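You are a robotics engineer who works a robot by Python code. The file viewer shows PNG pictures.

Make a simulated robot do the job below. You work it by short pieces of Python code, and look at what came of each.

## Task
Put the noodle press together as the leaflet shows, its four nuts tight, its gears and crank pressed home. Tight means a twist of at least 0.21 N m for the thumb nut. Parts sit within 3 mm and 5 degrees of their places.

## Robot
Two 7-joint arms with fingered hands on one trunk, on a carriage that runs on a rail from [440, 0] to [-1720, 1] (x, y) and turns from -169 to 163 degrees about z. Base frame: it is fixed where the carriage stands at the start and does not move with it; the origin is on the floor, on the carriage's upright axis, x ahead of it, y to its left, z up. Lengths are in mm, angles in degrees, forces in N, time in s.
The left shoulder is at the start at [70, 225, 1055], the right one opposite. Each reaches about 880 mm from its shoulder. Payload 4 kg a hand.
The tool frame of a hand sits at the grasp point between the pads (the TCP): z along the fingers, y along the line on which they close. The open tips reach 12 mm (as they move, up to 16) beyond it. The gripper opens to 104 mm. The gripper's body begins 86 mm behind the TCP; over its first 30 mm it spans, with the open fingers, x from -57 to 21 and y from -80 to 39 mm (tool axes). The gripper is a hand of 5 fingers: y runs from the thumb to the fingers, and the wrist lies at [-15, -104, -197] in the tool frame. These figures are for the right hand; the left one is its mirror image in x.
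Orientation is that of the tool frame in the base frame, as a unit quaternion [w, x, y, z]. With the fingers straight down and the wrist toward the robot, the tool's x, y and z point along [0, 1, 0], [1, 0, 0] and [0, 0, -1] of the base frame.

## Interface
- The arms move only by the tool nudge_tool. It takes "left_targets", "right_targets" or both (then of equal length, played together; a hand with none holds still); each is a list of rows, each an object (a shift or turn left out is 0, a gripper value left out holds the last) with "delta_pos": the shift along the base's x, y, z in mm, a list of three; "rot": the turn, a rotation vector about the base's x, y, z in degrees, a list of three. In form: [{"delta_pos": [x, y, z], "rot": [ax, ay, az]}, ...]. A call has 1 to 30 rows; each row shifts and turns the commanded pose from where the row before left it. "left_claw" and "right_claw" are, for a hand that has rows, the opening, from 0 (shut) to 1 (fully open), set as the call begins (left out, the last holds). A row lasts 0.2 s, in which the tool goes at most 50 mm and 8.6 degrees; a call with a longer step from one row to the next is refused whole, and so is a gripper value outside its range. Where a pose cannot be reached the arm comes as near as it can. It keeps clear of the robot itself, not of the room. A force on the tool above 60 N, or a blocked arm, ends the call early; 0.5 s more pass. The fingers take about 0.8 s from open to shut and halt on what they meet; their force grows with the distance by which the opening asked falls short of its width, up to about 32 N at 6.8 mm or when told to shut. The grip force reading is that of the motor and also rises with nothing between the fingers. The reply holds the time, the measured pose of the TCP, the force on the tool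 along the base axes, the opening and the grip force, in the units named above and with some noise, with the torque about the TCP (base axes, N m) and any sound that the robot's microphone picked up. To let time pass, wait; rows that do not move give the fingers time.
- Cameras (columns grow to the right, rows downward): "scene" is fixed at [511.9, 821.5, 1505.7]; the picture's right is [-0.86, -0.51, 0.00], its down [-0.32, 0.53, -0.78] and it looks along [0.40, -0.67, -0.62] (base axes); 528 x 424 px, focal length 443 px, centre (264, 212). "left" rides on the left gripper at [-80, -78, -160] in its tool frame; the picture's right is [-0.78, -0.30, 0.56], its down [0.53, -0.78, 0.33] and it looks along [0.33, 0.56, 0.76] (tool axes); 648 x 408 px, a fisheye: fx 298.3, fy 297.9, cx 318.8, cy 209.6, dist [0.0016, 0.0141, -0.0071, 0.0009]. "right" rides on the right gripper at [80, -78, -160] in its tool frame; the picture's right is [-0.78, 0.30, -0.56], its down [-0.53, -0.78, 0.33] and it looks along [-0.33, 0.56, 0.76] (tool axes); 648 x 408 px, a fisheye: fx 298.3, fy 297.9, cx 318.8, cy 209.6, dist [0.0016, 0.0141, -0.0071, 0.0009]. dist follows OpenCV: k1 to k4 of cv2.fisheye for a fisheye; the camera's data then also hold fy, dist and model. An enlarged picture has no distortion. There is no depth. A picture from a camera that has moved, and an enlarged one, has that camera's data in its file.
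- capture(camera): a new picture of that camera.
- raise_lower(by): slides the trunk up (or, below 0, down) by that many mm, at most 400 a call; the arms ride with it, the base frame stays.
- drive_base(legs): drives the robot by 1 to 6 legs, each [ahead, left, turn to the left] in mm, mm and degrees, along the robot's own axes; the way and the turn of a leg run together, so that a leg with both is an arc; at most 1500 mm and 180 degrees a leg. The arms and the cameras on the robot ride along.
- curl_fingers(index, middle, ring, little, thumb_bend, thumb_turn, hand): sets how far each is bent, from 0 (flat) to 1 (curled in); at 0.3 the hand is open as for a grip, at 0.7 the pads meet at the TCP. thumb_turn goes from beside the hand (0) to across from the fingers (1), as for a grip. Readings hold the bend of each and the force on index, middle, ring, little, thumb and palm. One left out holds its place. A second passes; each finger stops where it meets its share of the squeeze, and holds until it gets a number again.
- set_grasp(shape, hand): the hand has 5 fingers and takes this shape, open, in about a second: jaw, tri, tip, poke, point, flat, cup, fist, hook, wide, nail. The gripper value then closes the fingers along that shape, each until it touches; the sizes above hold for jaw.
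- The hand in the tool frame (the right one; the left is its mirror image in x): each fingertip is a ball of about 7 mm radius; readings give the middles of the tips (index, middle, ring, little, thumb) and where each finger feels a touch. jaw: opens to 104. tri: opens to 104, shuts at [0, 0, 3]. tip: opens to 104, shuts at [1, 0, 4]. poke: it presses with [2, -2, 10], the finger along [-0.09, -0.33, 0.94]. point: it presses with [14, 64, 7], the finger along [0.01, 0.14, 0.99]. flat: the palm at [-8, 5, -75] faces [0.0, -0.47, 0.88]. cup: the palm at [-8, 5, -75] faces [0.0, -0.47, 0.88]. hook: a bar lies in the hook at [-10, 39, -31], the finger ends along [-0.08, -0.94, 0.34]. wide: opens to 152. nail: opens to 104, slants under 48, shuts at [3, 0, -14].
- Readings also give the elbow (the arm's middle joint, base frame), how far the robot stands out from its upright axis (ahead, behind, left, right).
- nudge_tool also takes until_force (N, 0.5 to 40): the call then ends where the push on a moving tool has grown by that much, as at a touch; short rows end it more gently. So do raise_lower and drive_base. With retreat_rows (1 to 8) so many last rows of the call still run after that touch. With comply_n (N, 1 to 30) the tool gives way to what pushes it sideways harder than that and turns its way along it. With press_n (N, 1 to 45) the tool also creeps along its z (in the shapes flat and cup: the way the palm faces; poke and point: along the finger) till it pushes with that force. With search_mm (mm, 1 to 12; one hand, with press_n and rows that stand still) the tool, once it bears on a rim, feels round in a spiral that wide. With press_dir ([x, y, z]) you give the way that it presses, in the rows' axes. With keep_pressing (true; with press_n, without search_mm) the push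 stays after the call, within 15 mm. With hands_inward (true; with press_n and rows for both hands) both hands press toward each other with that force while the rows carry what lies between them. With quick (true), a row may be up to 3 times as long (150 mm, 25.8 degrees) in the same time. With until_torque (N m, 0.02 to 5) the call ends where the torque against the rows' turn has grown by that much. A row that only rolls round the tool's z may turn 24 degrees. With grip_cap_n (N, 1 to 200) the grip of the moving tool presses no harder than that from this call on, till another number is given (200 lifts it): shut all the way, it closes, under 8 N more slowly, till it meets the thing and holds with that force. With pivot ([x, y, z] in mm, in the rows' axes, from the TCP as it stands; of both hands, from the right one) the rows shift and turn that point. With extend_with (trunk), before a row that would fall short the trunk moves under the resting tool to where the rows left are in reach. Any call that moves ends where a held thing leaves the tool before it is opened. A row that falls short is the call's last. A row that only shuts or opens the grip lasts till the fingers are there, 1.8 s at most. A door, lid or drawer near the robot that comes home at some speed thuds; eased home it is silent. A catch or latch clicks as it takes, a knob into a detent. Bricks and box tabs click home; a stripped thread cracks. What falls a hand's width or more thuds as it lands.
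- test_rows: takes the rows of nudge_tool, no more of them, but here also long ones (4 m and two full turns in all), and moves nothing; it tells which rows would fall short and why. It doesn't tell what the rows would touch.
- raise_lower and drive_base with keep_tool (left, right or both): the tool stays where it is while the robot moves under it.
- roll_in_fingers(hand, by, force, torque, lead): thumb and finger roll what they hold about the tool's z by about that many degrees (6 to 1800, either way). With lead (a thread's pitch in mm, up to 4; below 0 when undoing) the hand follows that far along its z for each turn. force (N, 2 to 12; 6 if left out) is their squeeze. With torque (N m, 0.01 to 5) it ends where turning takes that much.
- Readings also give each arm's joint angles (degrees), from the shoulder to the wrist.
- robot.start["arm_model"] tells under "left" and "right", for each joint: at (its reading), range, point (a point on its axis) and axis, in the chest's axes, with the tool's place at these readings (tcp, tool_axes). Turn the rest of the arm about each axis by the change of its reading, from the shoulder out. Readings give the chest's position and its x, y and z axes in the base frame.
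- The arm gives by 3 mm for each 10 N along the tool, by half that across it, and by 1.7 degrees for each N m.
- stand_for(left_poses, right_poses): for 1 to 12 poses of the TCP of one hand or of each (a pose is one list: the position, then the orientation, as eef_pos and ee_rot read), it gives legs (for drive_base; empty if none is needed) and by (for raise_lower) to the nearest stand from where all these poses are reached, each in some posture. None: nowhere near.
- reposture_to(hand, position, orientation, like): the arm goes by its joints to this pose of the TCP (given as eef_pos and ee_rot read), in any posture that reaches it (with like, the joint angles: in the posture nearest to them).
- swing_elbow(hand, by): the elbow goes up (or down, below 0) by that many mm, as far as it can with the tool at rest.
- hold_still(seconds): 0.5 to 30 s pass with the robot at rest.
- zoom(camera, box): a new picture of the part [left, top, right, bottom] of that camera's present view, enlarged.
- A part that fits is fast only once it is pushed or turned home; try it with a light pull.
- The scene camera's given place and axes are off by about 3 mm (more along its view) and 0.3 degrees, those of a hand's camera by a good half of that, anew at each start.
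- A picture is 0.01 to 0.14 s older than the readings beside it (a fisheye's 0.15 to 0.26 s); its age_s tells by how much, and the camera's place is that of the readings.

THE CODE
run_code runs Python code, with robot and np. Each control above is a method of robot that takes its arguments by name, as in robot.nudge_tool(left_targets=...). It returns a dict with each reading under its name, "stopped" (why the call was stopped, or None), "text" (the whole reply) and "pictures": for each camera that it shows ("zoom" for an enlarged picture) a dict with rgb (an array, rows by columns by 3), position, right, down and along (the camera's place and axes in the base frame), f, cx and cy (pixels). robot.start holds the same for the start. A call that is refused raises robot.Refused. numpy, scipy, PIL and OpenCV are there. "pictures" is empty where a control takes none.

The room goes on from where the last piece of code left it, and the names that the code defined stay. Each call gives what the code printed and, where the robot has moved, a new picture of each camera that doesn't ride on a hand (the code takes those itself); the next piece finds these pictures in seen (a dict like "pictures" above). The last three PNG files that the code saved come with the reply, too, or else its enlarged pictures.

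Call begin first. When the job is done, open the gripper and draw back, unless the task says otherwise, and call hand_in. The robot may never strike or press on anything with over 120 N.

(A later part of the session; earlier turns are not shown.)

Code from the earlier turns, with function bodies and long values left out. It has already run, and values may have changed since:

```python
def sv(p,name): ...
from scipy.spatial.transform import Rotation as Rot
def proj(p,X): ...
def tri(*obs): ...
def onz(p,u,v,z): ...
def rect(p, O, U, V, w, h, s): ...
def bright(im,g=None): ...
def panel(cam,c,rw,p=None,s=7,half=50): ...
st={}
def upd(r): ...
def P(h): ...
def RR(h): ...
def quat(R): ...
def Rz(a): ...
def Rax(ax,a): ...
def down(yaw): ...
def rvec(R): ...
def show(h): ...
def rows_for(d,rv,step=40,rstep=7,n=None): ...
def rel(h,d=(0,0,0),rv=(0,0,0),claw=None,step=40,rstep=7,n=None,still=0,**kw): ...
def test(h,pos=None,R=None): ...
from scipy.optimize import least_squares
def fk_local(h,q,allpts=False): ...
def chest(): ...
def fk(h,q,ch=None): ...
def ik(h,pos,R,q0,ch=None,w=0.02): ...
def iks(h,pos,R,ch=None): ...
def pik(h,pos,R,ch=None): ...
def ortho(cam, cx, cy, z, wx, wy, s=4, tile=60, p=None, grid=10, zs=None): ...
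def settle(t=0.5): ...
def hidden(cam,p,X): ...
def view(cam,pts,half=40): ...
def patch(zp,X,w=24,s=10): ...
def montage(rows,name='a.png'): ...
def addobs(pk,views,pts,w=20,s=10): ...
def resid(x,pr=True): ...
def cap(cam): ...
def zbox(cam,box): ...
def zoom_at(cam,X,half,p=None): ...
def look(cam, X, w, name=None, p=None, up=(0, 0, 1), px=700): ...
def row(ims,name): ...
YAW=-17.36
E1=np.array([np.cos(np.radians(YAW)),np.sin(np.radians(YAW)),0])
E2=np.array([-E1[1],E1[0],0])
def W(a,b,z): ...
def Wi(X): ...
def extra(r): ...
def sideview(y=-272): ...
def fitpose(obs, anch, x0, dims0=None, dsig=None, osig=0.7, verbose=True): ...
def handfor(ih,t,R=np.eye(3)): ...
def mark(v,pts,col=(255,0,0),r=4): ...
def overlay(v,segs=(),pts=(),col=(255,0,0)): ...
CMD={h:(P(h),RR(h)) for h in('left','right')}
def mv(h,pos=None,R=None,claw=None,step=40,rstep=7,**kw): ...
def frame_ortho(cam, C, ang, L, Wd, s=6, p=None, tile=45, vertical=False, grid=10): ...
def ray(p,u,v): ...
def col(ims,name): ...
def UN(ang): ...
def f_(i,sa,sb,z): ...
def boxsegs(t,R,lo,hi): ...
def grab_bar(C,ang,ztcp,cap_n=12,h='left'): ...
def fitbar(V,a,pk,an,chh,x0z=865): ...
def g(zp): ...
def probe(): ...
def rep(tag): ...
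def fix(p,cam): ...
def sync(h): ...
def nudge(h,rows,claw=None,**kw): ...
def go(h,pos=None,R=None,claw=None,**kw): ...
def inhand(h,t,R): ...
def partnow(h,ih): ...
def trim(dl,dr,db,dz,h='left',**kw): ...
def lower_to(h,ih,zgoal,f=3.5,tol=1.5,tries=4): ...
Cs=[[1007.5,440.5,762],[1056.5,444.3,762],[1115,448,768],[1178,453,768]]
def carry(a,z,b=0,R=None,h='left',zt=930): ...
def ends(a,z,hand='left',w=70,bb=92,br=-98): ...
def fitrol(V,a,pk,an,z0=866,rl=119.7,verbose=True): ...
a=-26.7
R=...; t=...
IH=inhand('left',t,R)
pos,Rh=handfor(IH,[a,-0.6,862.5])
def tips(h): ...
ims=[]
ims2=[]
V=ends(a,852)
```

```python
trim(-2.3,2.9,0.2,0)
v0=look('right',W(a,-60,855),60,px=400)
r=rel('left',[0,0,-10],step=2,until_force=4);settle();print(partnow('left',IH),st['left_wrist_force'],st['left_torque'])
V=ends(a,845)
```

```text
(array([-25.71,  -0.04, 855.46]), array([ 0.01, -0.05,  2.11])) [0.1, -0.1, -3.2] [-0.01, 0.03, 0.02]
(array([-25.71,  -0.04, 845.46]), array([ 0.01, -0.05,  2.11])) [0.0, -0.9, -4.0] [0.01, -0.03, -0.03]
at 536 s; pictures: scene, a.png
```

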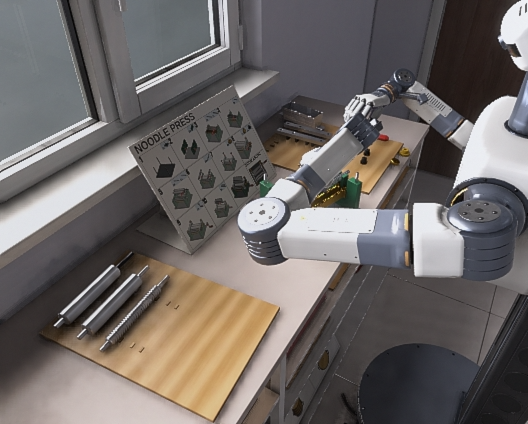

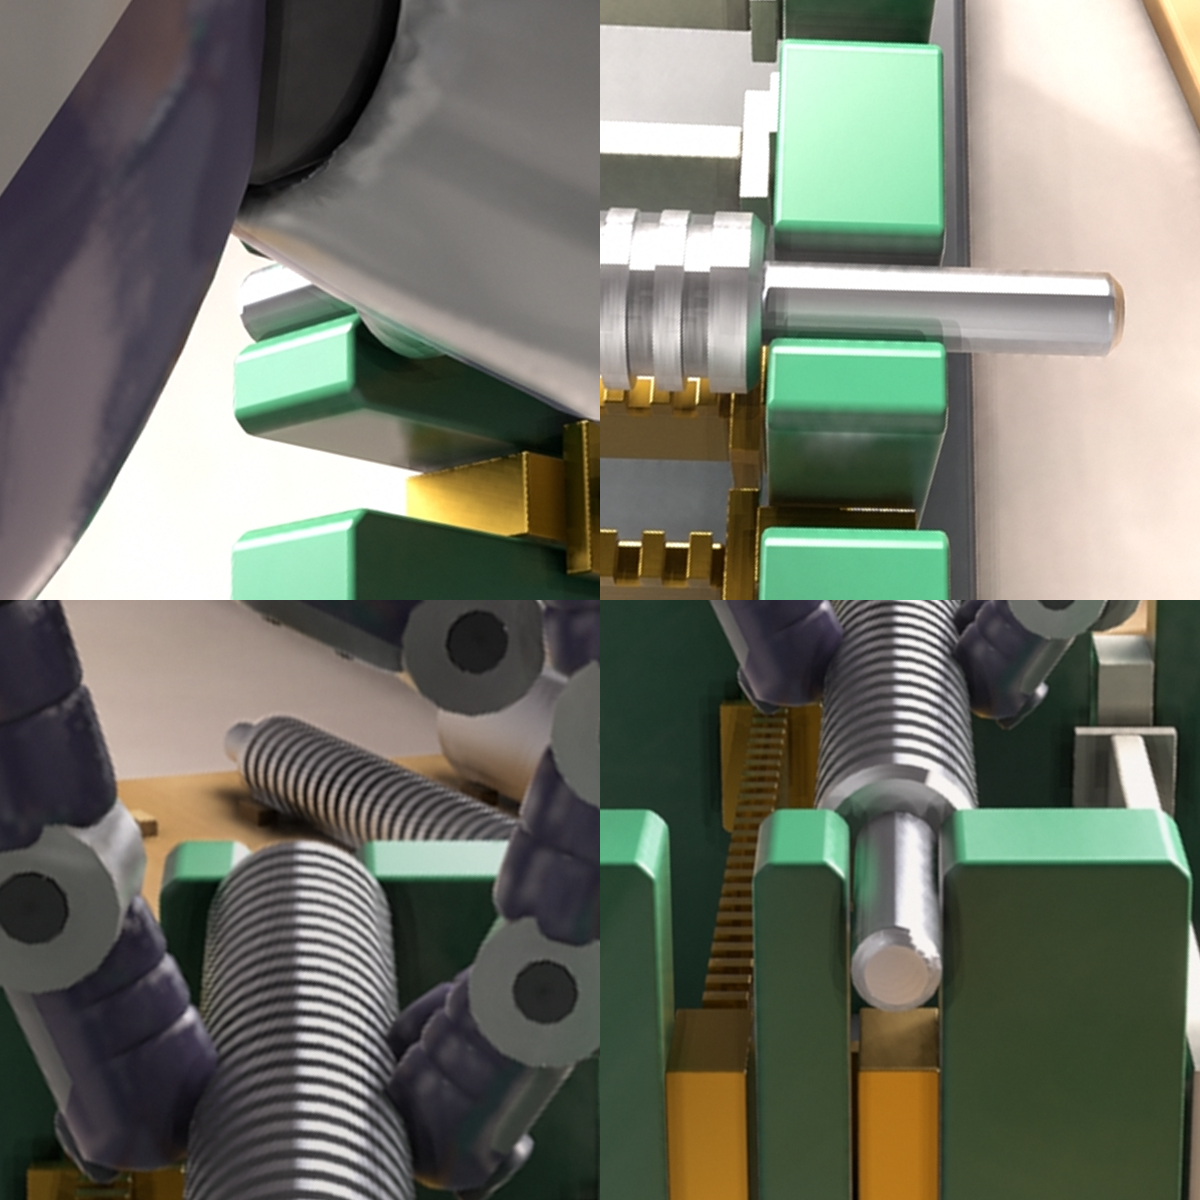

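```python
lower_to('left',IH,828.3,f=4.5)
V=ends(a,830)
```

```text
>> stopped in row 3 (left hand): the force on the tool changed by as much as was asked; the commanded pose now lies on the row's line, as far along as the tool got
(array([-25.71,  -0.04, 831.15]), array([ 0.01, -0.05,  2.11])) 831.1582838142369 [0.2, 0.0, -2.0] [0.07, 0.02, 0.01]
  >> stopped in row 4 (left hand): the force on the tool changed by as much as was asked; the commanded pose now lies on the row's line, as far along as the tool got
(array([-25.71,  -0.04, 829.95]), array([ 0.01, -0.05,  2.11])) 831.058329503703 [0.3, 0.5, -1.5] [0.0, -0.04, -0.02]
at 541 s; pictures: scene, a.png
```

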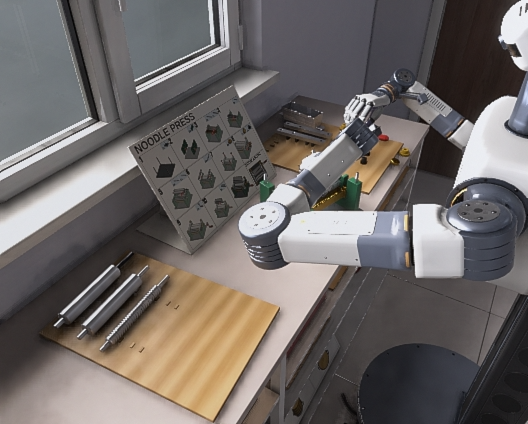

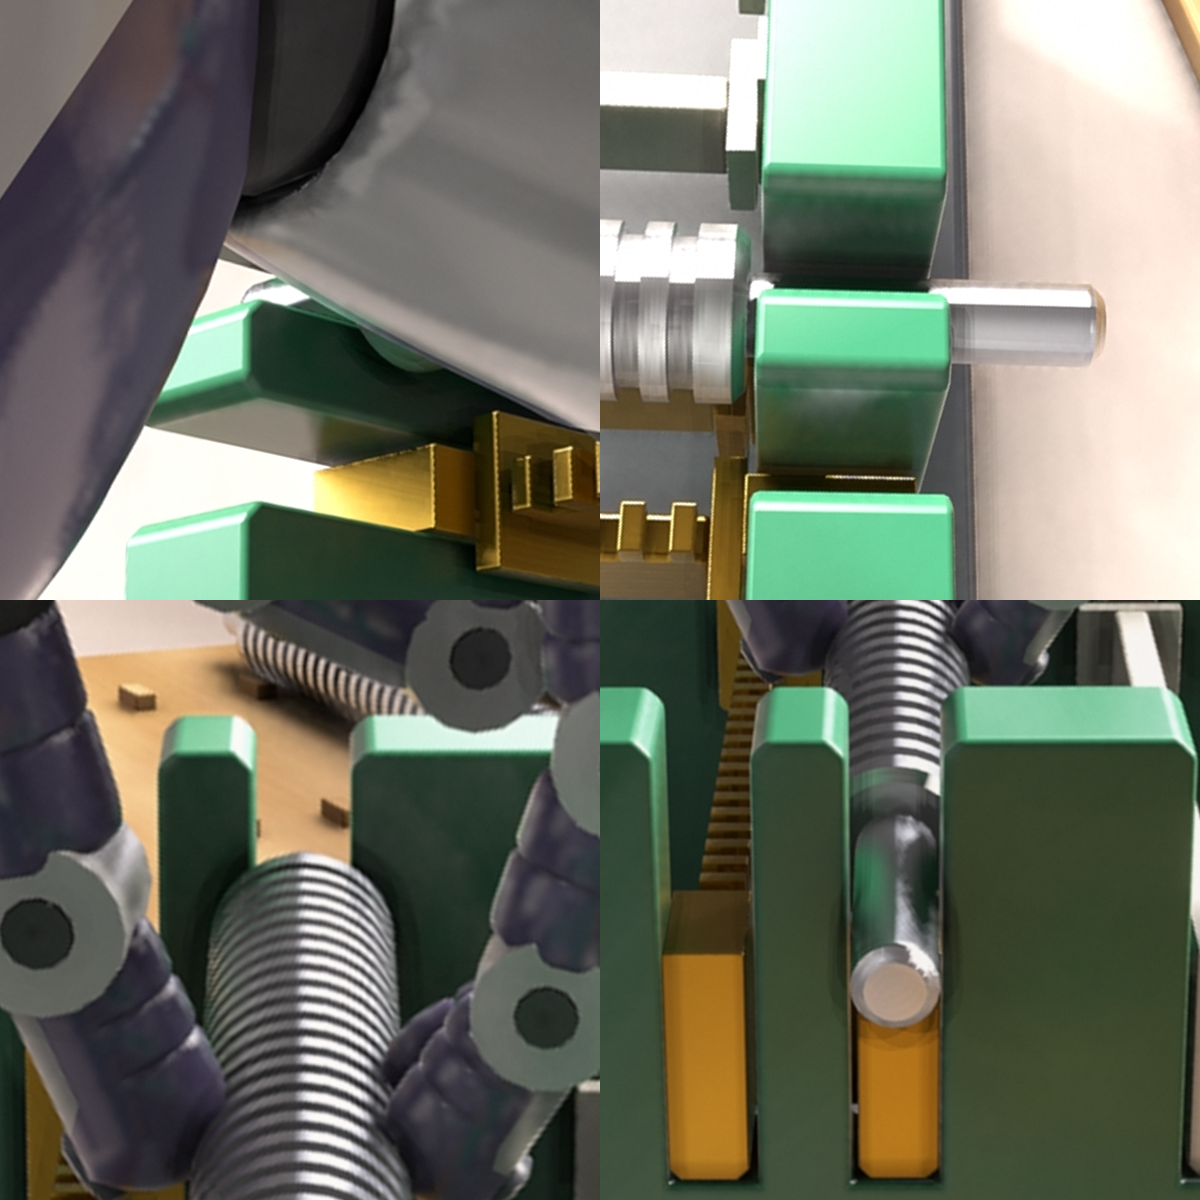

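```python
rel('left',claw=0.28,still=4)
rel('left',[0,0,25],step=8);rel('left',[0,0,70],step=20)
mv('left',[950,250,930],down(0),step=35)
ang=94.7;U,N=UN(ang-180);C=np.array(Cs[1],float);C2=C+4.8*U+0.3*N
mv('left',[C2[0],C2[1],880],down(ang-90),claw=0.34,step=35)
go('left',[C2[0],C2[1],800],step=25);settle()
a_=frame_ortho('left',[C2[0],C2[1],762],ang-180,280,44,s=5);col([a_],'a.png')
```

```text
at 551 s; pictures: scene, a.png
```

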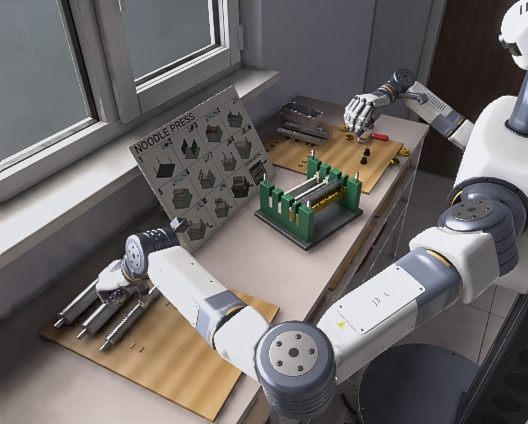

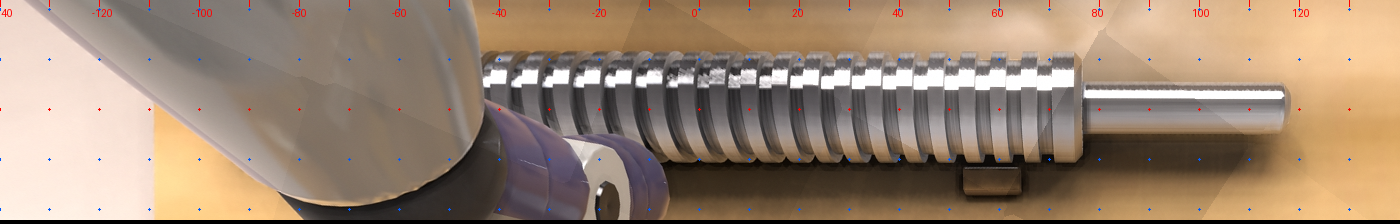

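```python
rel('left',claw=0.29,still=3)
mv('left',[C2[0],C2[1],765.2],step=5,until_force=3);settle();show('left')
rel('left',claw=0,still=5,grip_cap_n=12);show('left');print(tips('left'))
rel('left',[0,0,12],step=3,still=3);show('left');print(tips('left'))
a=-48.7
carry(a,925,b=-2)
Rt=Rax(E2,-30)@down(YAW);print(Rt[:,2])
test('left',W(a,-2,925),Rt);print(st['left_joint angles'],st['left_elbow'])
```

```text
left t 554.6 pos [1056.9  440.   766.1] y [ 1.    0.08 -0.  ] z [-0.   -0.01 -1.  ] F [0.6, 0.1, 0.7] T [0.02, -0.01, 0.06] gap 32.1 grip 0.1 ff [0.0, 0.1, 0.0, 0.0, 0.0, 0.0] stop None
left t 556.6 pos [1059.1  439.5  765.6] y [ 1.    0.08 -0.  ] z [-0.   -0.01 -1.  ] F [1.0, -0.1, 0.4] T [-0.01, -0.03, 0.02] gap 16.5 grip 11.6 ff [6.4, 5.5, 0.0, 0.0, 10.4, 0.1] stop None
([[-8.7, 16.6, 4.5], [8.5, 16.3, 3.5], [0.0, -14.6, 3.0]], [6.4, 5.5, 0.0, 0.0, 10.4, 0.1])
left t 558.1 pos [1057.2  440.4  776.9] y [1.   0.08 0.  ] z [ 0.  0. -1.] F [0.2, 0.3, -2.9] T [-0.02, 0.0, -0.02] gap 15.8 grip 12.4 ff [4.5, 4.6, 0.0, 0.0, 9.0, 0.0] stop None
([[-9.2, 14.7, 3.6], [8.1, 15.8, 3.3], [0.0, -14.6, 3.0]], [4.5, 4.6, 0.0, 0.0, 9.0, 0.0])
left t 567.8 pos [853.4 -55.8 924.3] y [ 0.95 -0.3   0.  ] z [ 0. -0. -1.] F [0.2, 0.2, -3.1] T [-0.03, 0.0, 0.01] gap 15.6 grip 11.6 ff [4.3, 5.1, 0.0, 0.1, 9.2, 0.0] stop None
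[[-8.4, 15.1, 3.7], [8.5, 15.0, 3.1], [25.1, -3.9, -64.2], [37.5, -6.0, -71.2], [0.4, -15.7, 3.0]]
[ 0.48 -0.15 -0.87]
every row is in reach
left fingertips at the last pose, as now bent (base frame): [[865.0, -67.0, 930.0], [870.0, -49.0, 931.0], [827.0, -19.0, 981.0], [826.0, -7.0, 985.0], [843.0, -50.0, 916.0]]
[87.8, 15.0, -75.2, 120.9, 57.6, -100.0, 81.1] [825.0, 293.5, 1048.0]
at 568 s; pictures: scene
```

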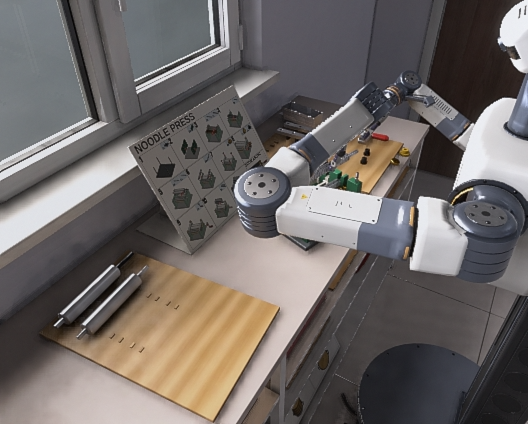

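```python
for k in range(3):
    rel('left',[0,0,-10],E2*-10,n=5);print(st['left_joint angles'],st['left_elbow'],tips('left'))
go('left',W(a-1.8,-2.5,873),step=8);settle();show('left');print(st['left_joint angles'],st['left_elbow'],tips('left'))
V=ends(a,860)
```

```text
[86.7, 16.0, -79.7, 127.5, 45.7, -99.6, 85.9] [824.3, 296.9, 1040.8] ([[-8.4, 15.1, 3.7], [8.5, 15.0, 3.1], [0.4, -15.7, 3.0]], [4.1, 4.9, 0.0, 0.1, 9.5, 0.0])
  >> stopped in row 5 (left hand): the held thing left the tool; the commanded pose is now the measured one
[85.4, 16.6, -84.7, 132.4, 33.6, -100.1, 89.9] [822.4, 303.9, 1030.1] ([[-8.8, 7.7, 4.1], [9.1, 7.0, 3.3], [0.1, -7.7, 2.2]], [0.0, 0.0, 0.0, 0.0, 0.0, 0.0])
[83.6, 16.5, -92.5, 136.2, 17.5, -101.7, 94.2] [825.8, 304.9, 1017.3] ([[-9.7, 2.9, 4.1], [8.8, 3.2, 2.9], [0.2, -3.8, 1.9]], [0.0, 0.0, 0.0, 0.0, 0.1, 0.1])
left t 574.1 pos [850.1 -53.7 873.9] y [ 0.84 -0.26  0.47] z [ 0.45 -0.15 -0.88] F [0.3, -0.4, 0.4] T [-0.02, 0.0, 0.01] gap 0.0 grip 12.3 ff [0.0, 0.0, 0.0, 0.0, 0.0, 0.0] stop None
[81.7, 16.7, -96.6, 135.9, 13.3, -101.0, 96.0] [820.7, 305.0, 1004.2] ([[-9.7, 2.9, 4.1], [8.8, 3.2, 2.9], [0.2, -3.8, 1.9]], [0.0, 0.0, 0.0, 0.0, 0.0, 0.0])
at 574 s; pictures: scene, a.png
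```

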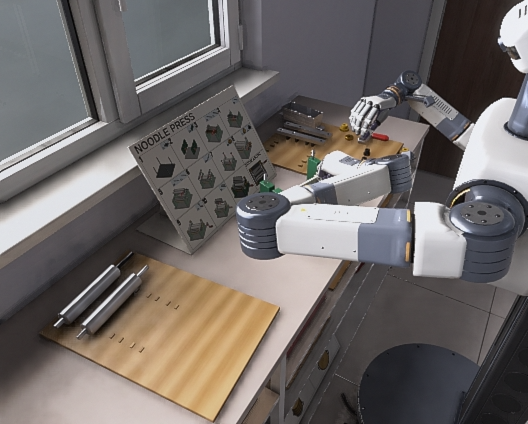

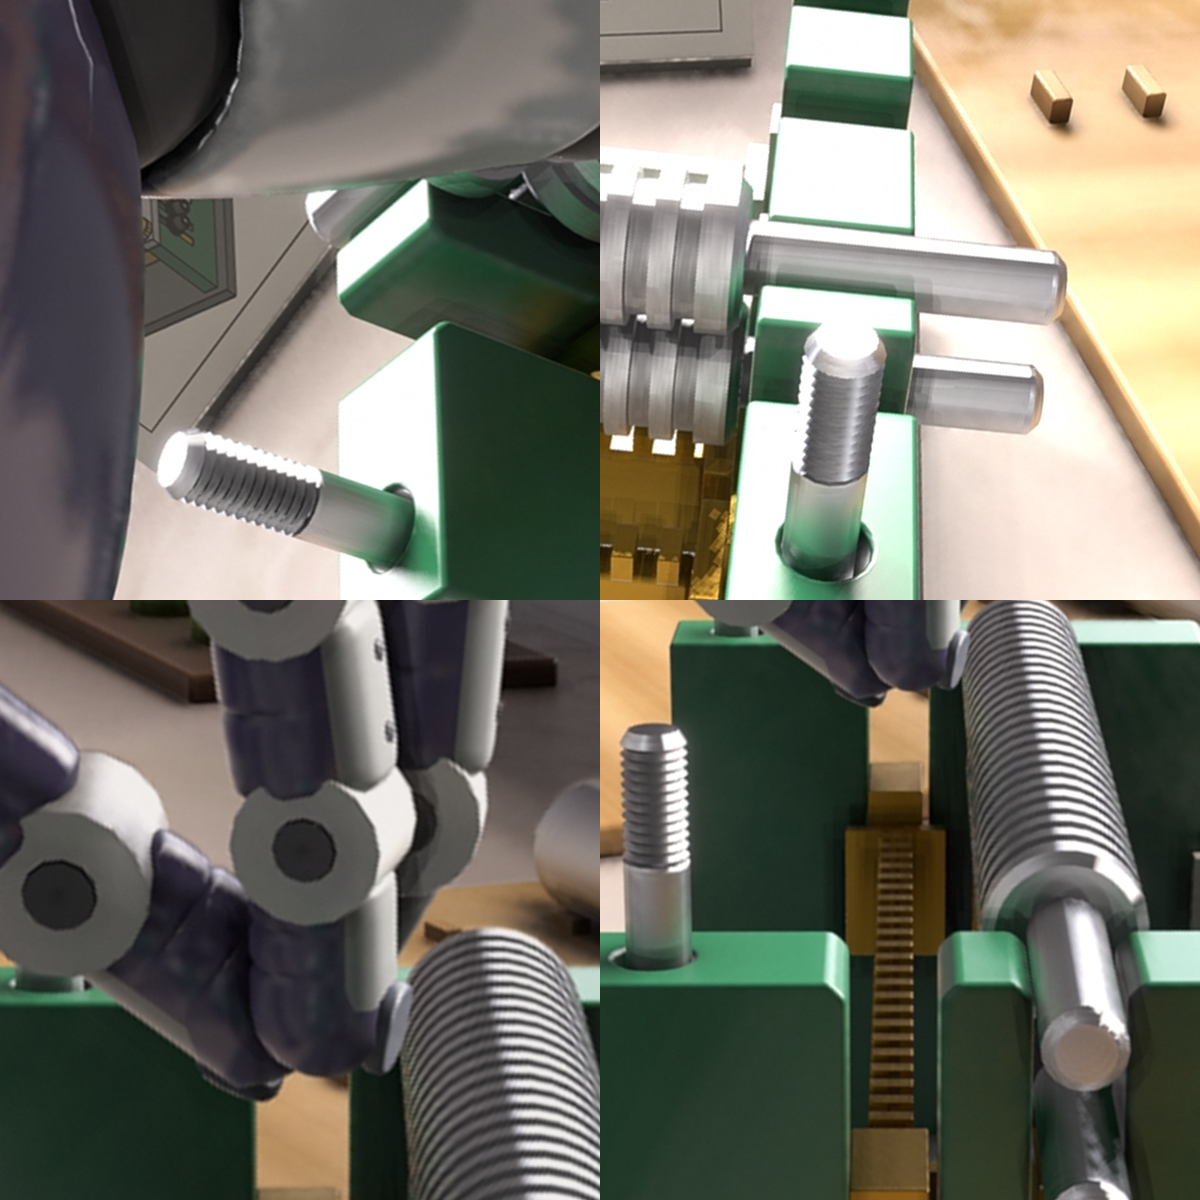

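```python
class Lost(Exception): pass
_nudge=nudge
def nudge(h,rows,claw=None,**kw):
    r=_nudge(h,rows,claw,**kw)
    if r['stopped'] and 'as much as was asked' not in r['stopped']: raise Lost(r['stopped'])
    return r
rel('left',-8*E1+[0,0,40],step=10)
mv('left',W(-26.7,-2.5,910),down(YAW),step=10,rstep=4)
go('left',W(-26.7,-2.5,885),claw=0.36,grip_cap_n=200);mv('right',W(-26.7+80,-250,890));settle()
V=ends(-26.7,850);sv(look('right',W(-10,-60,830),190,px=800),'b.png')
```

```text
at 580 s; pictures: scene, a.png, b.png
```

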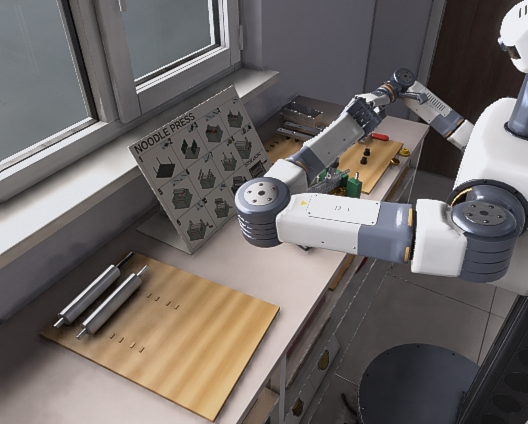

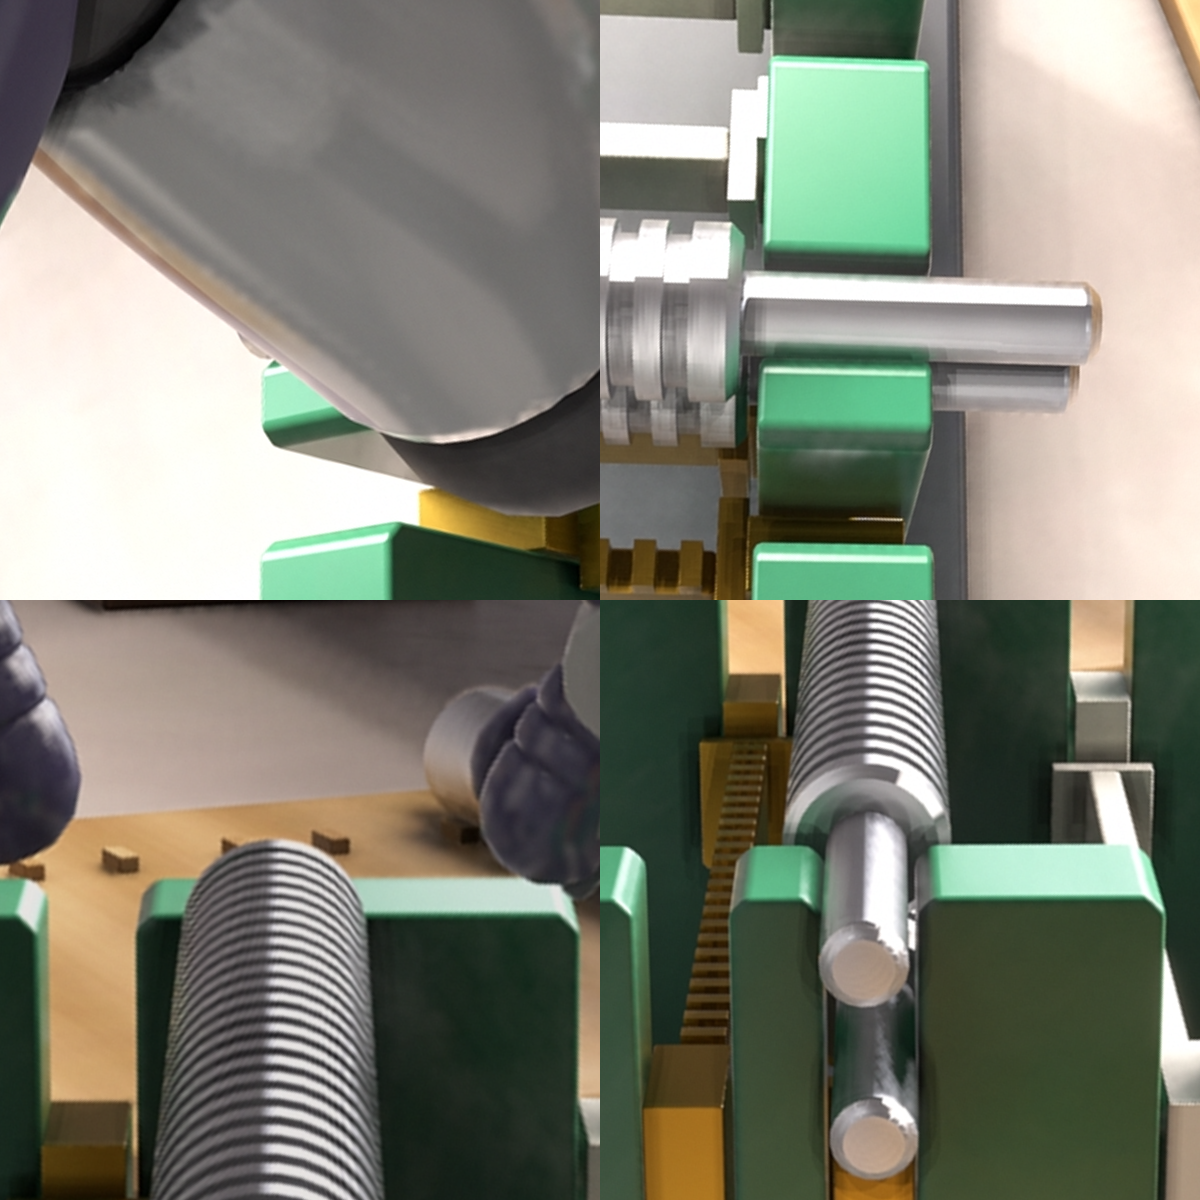

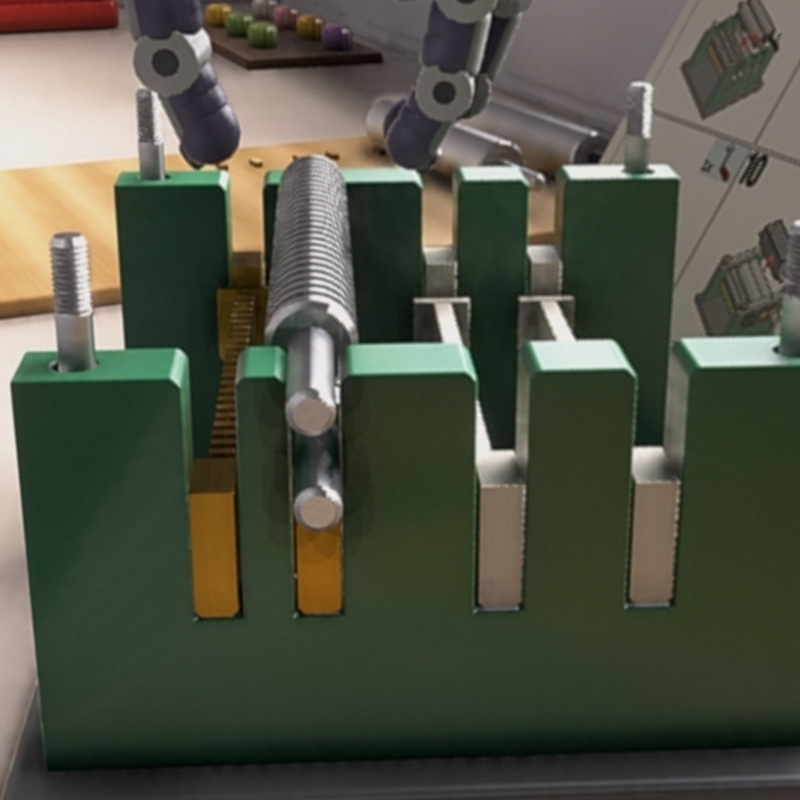

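```python
mv('left',W(-27.2,-2.5,848.3),step=5,until_force=3);settle();show('left')
v0=look('right',W(-26.7,-20,850),70,px=600)
rel('left',claw=0,still=5,grip_cap_n=16);show('left');print(tips('left'))
v1=look('right',W(-26.7,-20,850),70,px=600)
rel('left',[0,0,16],step=3,still=2);show('left');print(tips('left'))
v2=look('right',W(-26.7,-20,866),70,px=600);row([v0,v1,v2],'a.png')
```

```text
left t 582.6 pos [875.4 -62.1 849.5] y [ 0.95 -0.3   0.  ] z [ 0.01  0.   -1.  ] F [0.1, 0.3, -0.4] T [-0.01, 0.01, 0.01] gap 37.1 grip 0.0 ff [0.1, 0.0, 0.0, 0.0, 0.1, 0.0] stop None
left t 585.7 pos [873.4 -60.9 848.3] y [ 0.95 -0.3   0.  ] z [ 0.01  0.   -1.  ] F [0.3, -0.2, 0.1] T [0.0, 0.02, 0.04] gap 13.0 grip 15.8 ff [7.8, 6.4, 0.1, 0.0, 13.8, 0.0] stop None
([[-9.0, 11.3, 4.0], [8.2, 12.2, 3.3], [0.4, -15.4, 3.0]], [7.8, 6.4, 0.1, 0.0, 13.8, 0.0])
left t 587.8 pos [873.7 -60.  865.6] y [ 0.95 -0.3   0.  ] z [ 0.01  0.   -1.  ] F [0.3, 0.3, -2.7] T [0.03, 0.04, 0.01] gap 13.1 grip 16.4 ff [7.8, 6.6, 0.0, 0.0, 14.4, 0.0] stop None
([[-9.0, 11.3, 4.0], [7.6, 12.2, 4.4], [0.4, -14.8, 1.4]], [7.8, 6.6, 0.0, 0.0, 14.4, 0.0])
at 588 s; pictures: scene, a.png
```

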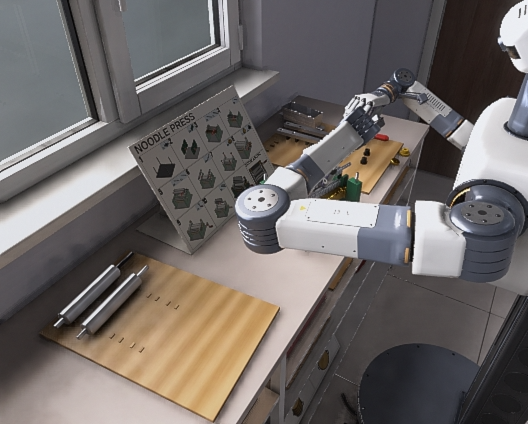

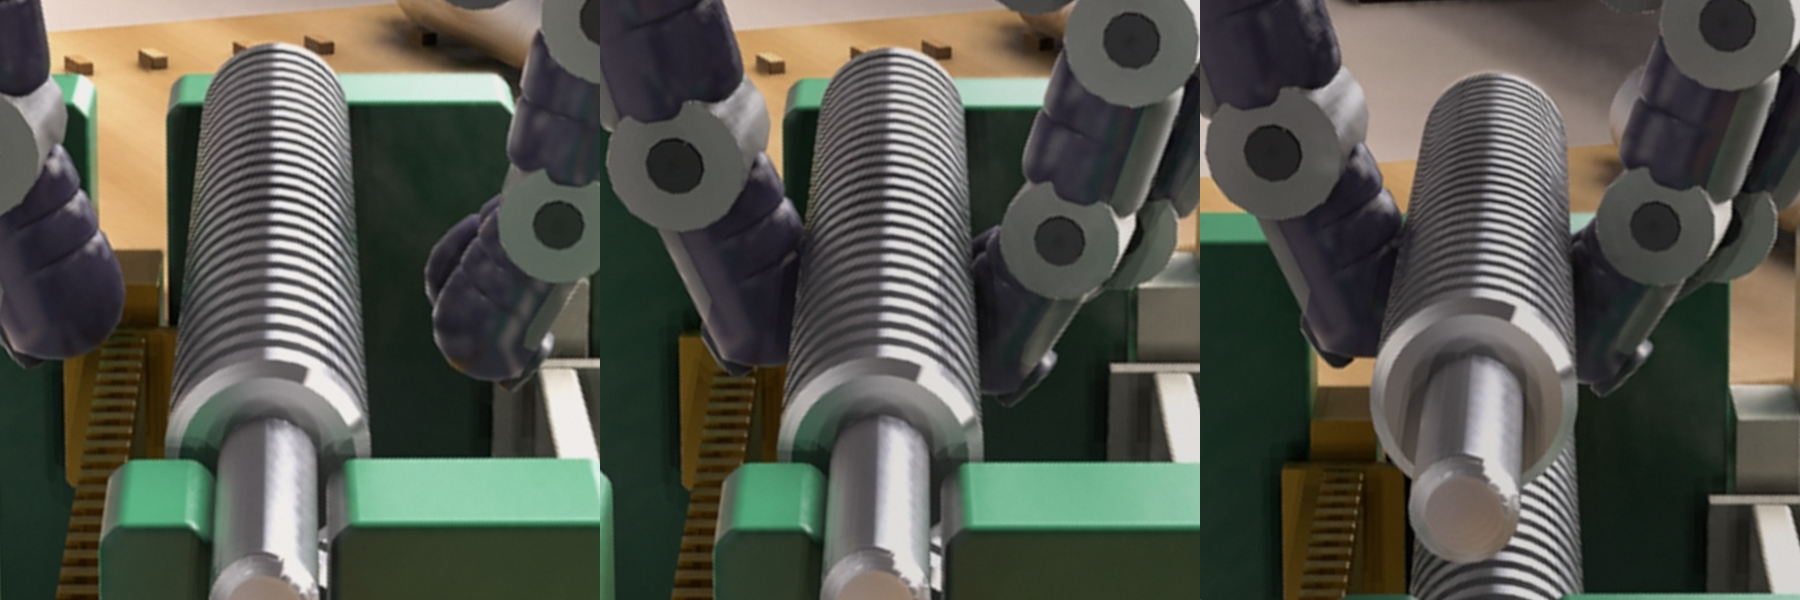

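```python
a=-48.7
mv('right',W(a+80,-250,890));print(P('right')-CMD['right'][0],rvec(RR('right')@CMD['right'][1].T))
rel('left',-21.5*E1,step=5)
rel('left',[0,0,0],E2*-32,rstep=3,still=2);show('left');print(tips('left'),st['left_joint angles'])
V=ends(a,860)
```

```text
[-1.95  0.68 -0.34] [ 0.01  0.02 -0.05]
left t 592.5 pos [852.6 -54.4 864.6] y [ 0.81 -0.25  0.53] z [ 0.51 -0.16 -0.85] F [-0.8, -0.2, -3.0] T [-0.01, 0.01, 0.04] gap 12.2 grip 16.1 ff [6.4, 5.3, 0.0, 0.0, 14.0, 0.0] stop None
([[-9.2, 10.0, 3.9], [8.1, 12.7, 3.3], [0.4, -16.3, 3.1]], [6.4, 5.3, 0.0, 0.0, 14.0, 0.0]) [79.2, 16.5, -100.0, 135.7, 5.3, -101.7, 96.1]
at 593 s; pictures: scene, a.png
```

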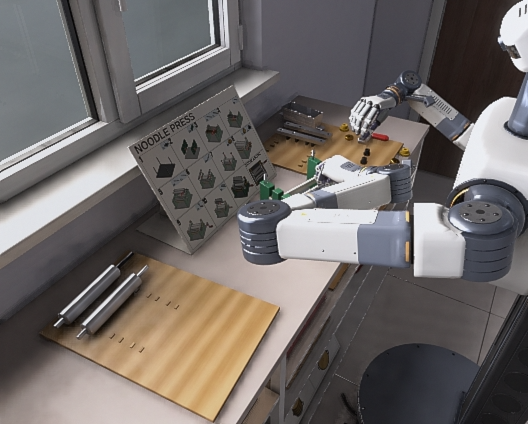

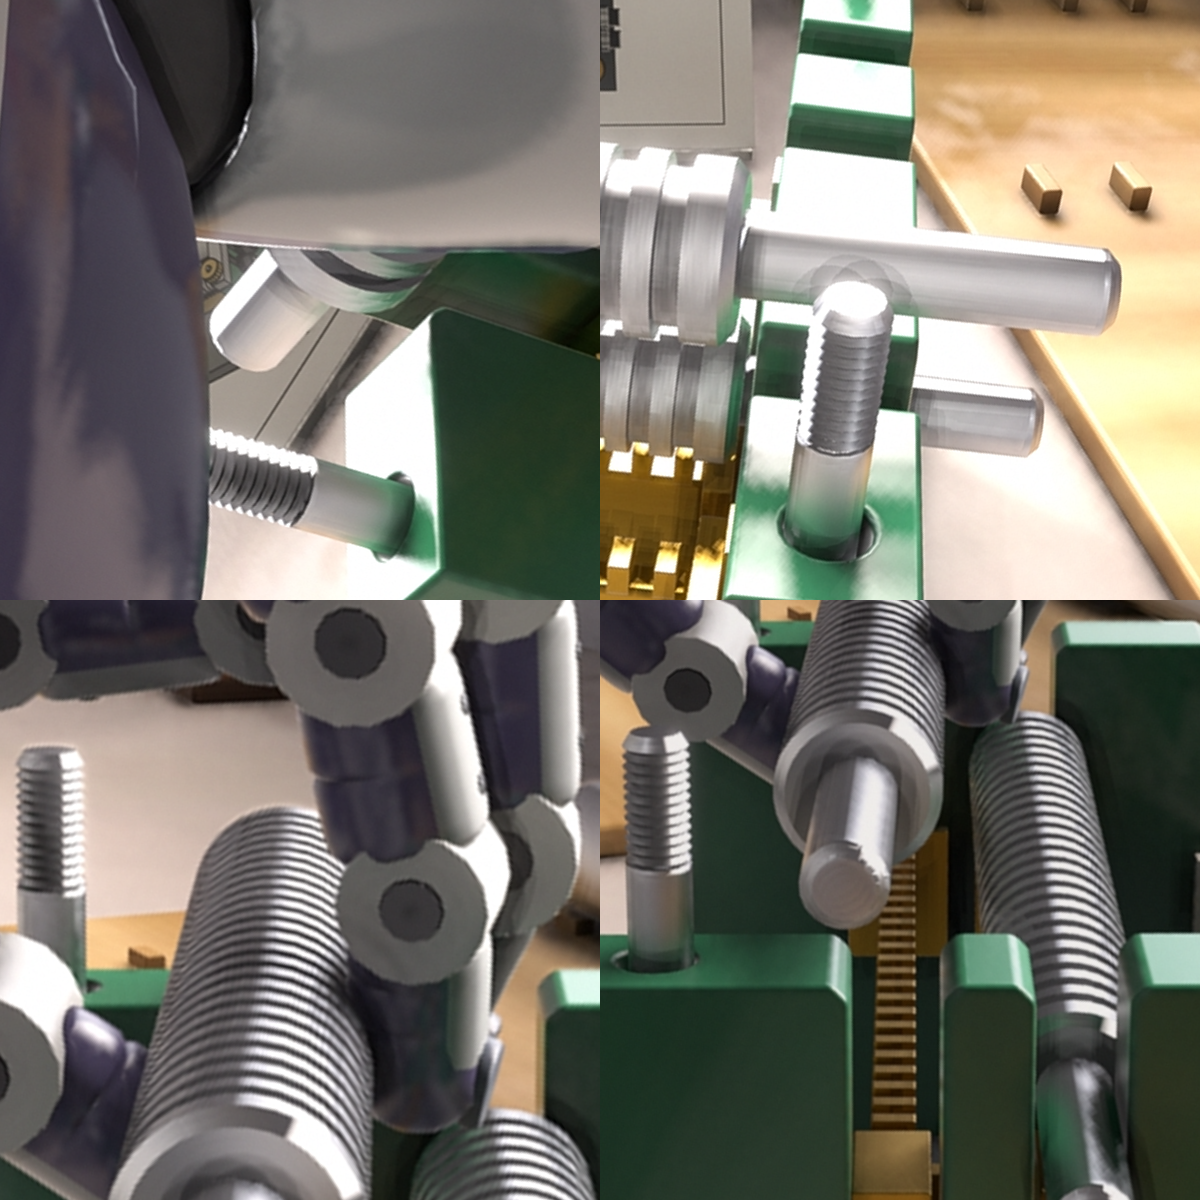

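```python
IH=inhand('left',np.array([-52,0,866.]),Rz(-1))
trim(1.8,4.9,0,-2);trim(0,0,0,-7)
V=ends(a,853);print(tips('left'))
```

```text
(array([-48.56,   0.1 , 864.22]), array([0.  , 0.04, 0.01])) [-0.1, 0.3, -2.8] [-0.03, -0.02, -0.01]
(array([-48.56,   0.1 , 857.22]), array([0.  , 0.04, 0.01])) [-0.8, -0.5, -4.1] [-0.02, 0.01, 0.01]
([[-9.2, 10.0, 3.9], [8.9, 10.3, 3.3], [0.4, -16.3, 3.1]], [6.6, 5.0, 0.0, 0.0, 14.1, 0.0])
at 595 s; pictures: scene, a.png
```

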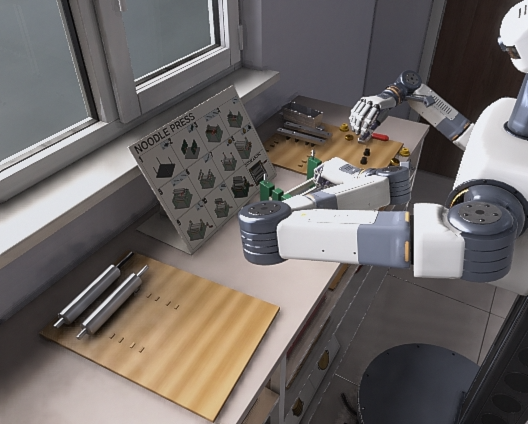

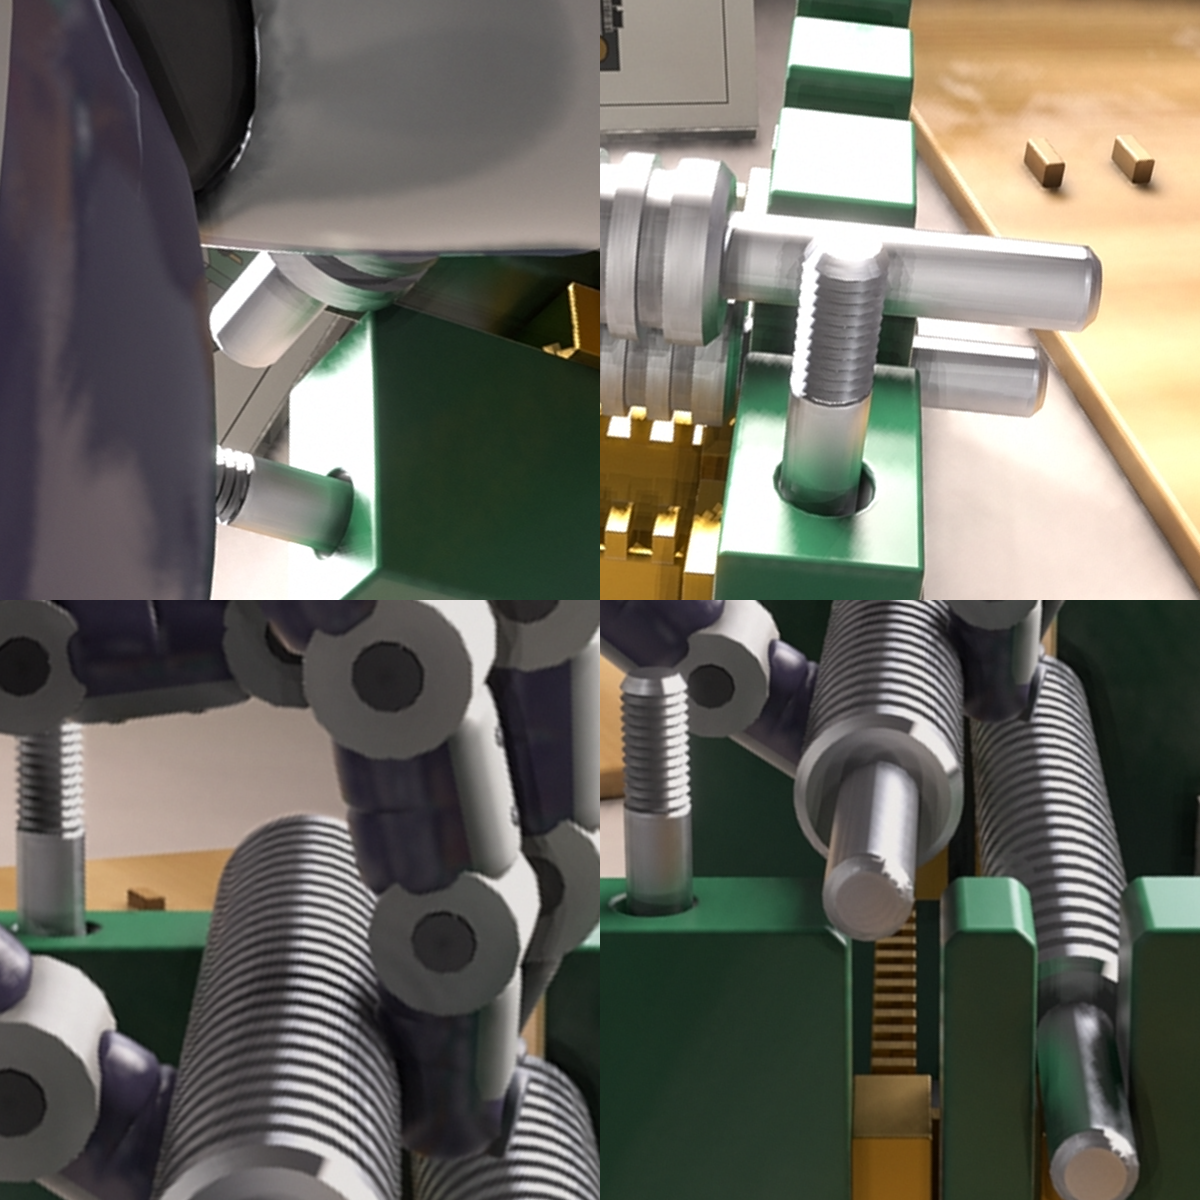

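```python
trim(-0.9,2.6,-1.0,0)
r=rel('left',[0,0,-10],step=2,until_force=4);settle();print(partnow('left',IH),st['left_wrist_force'],st['left_torque'])
V=ends(a,846);print(tips('left'))
```

```text
(array([-47.76,  -0.97, 857.22]), array([0.  , 0.04, 1.12])) [-0.1, 0.4, -3.6] [0.0, 0.0, 0.03]
(array([-47.76,  -0.97, 847.22]), array([0.  , 0.04, 1.12])) [0.3, -0.4, -4.1] [0.01, -0.03, 0.02]
([[-9.2, 10.0, 3.9], [8.7, 12.6, 2.5], [-0.2, -15.2, 2.1]], [7.2, 5.5, 0.1, 0.0, 15.3, 0.0])
at 599 s; pictures: scene, a.png
```

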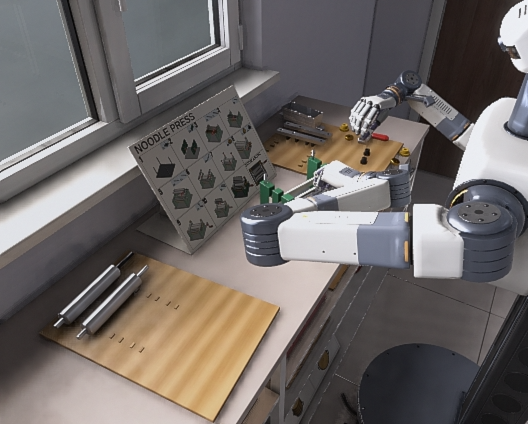

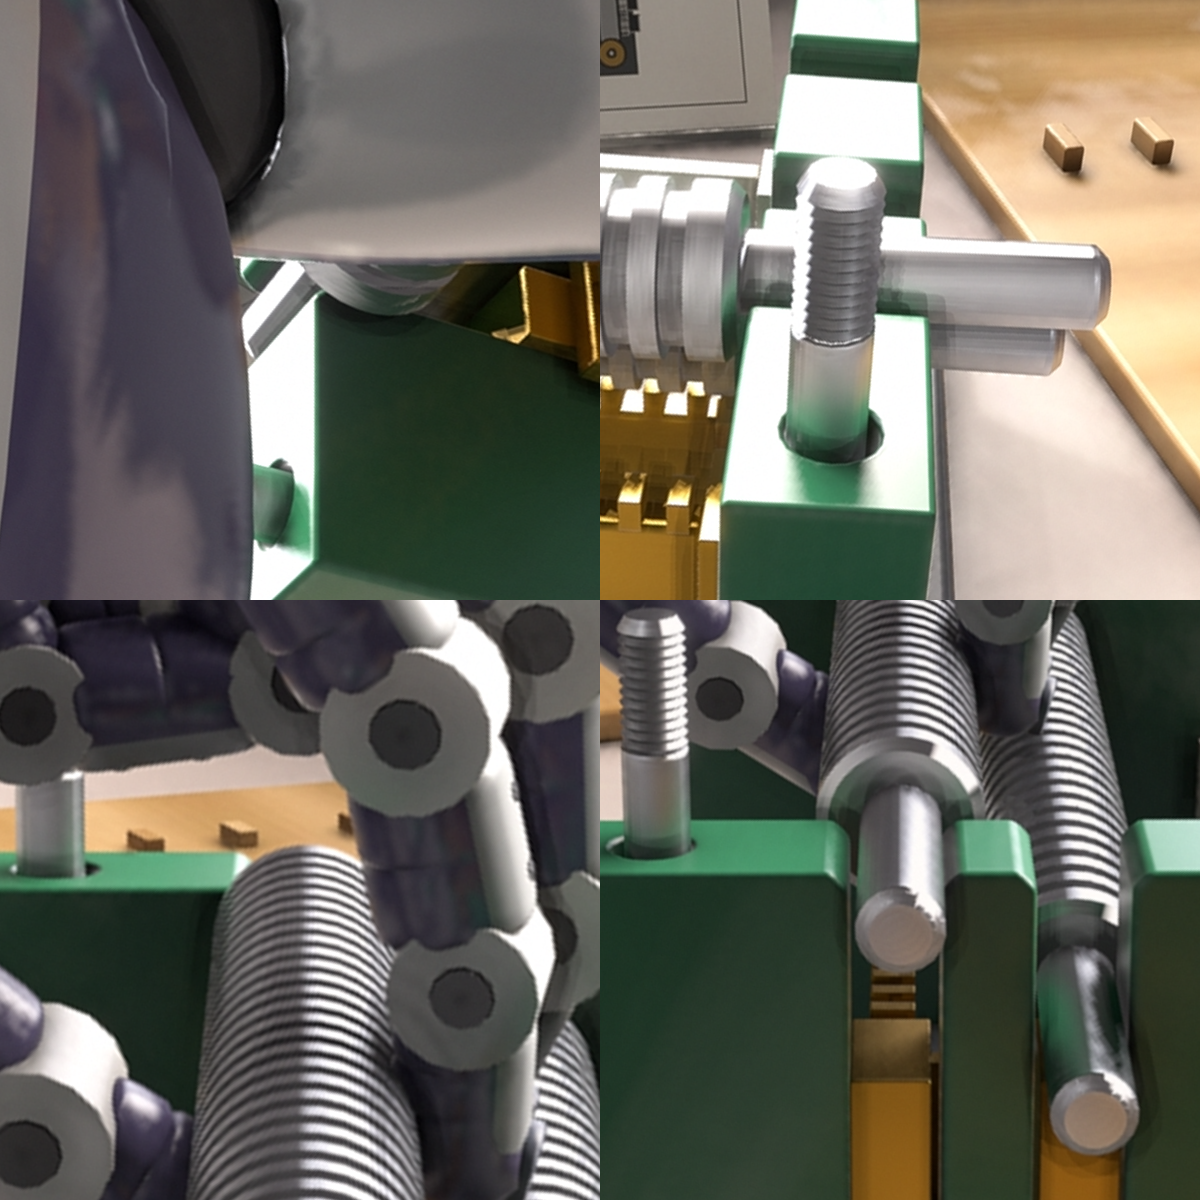

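```python
rel('left',-0.4*E1,n=1)
r=rel('left',[0,0,-20],step=1.5,until_force=3.5);settle();print(partnow('left',IH),st['left_wrist_force'],st['left_torque'],st['left_joint angles'])
V=ends(a,838);print(tips('left'))
```

```text
>> stopped in row 5 (left hand): the force on the tool changed by as much as was asked; the commanded pose now lies on the row's line, as far along as the tool got
(array([-48.16,  -0.97, 844.52]), array([0.  , 0.04, 1.12])) [-0.8, 0.3, -2.0] [-0.01, -0.03, 0.03] [77.0, 15.1, -102.3, 133.2, 2.4, -102.8, 97.7]
([[-9.2, 10.0, 3.9], [8.7, 12.6, 2.5], [-0.2, -15.2, 2.1]], [8.2, 5.3, 0.1, 0.0, 14.6, 0.0])
at 601 s; pictures: scene, a.png
```

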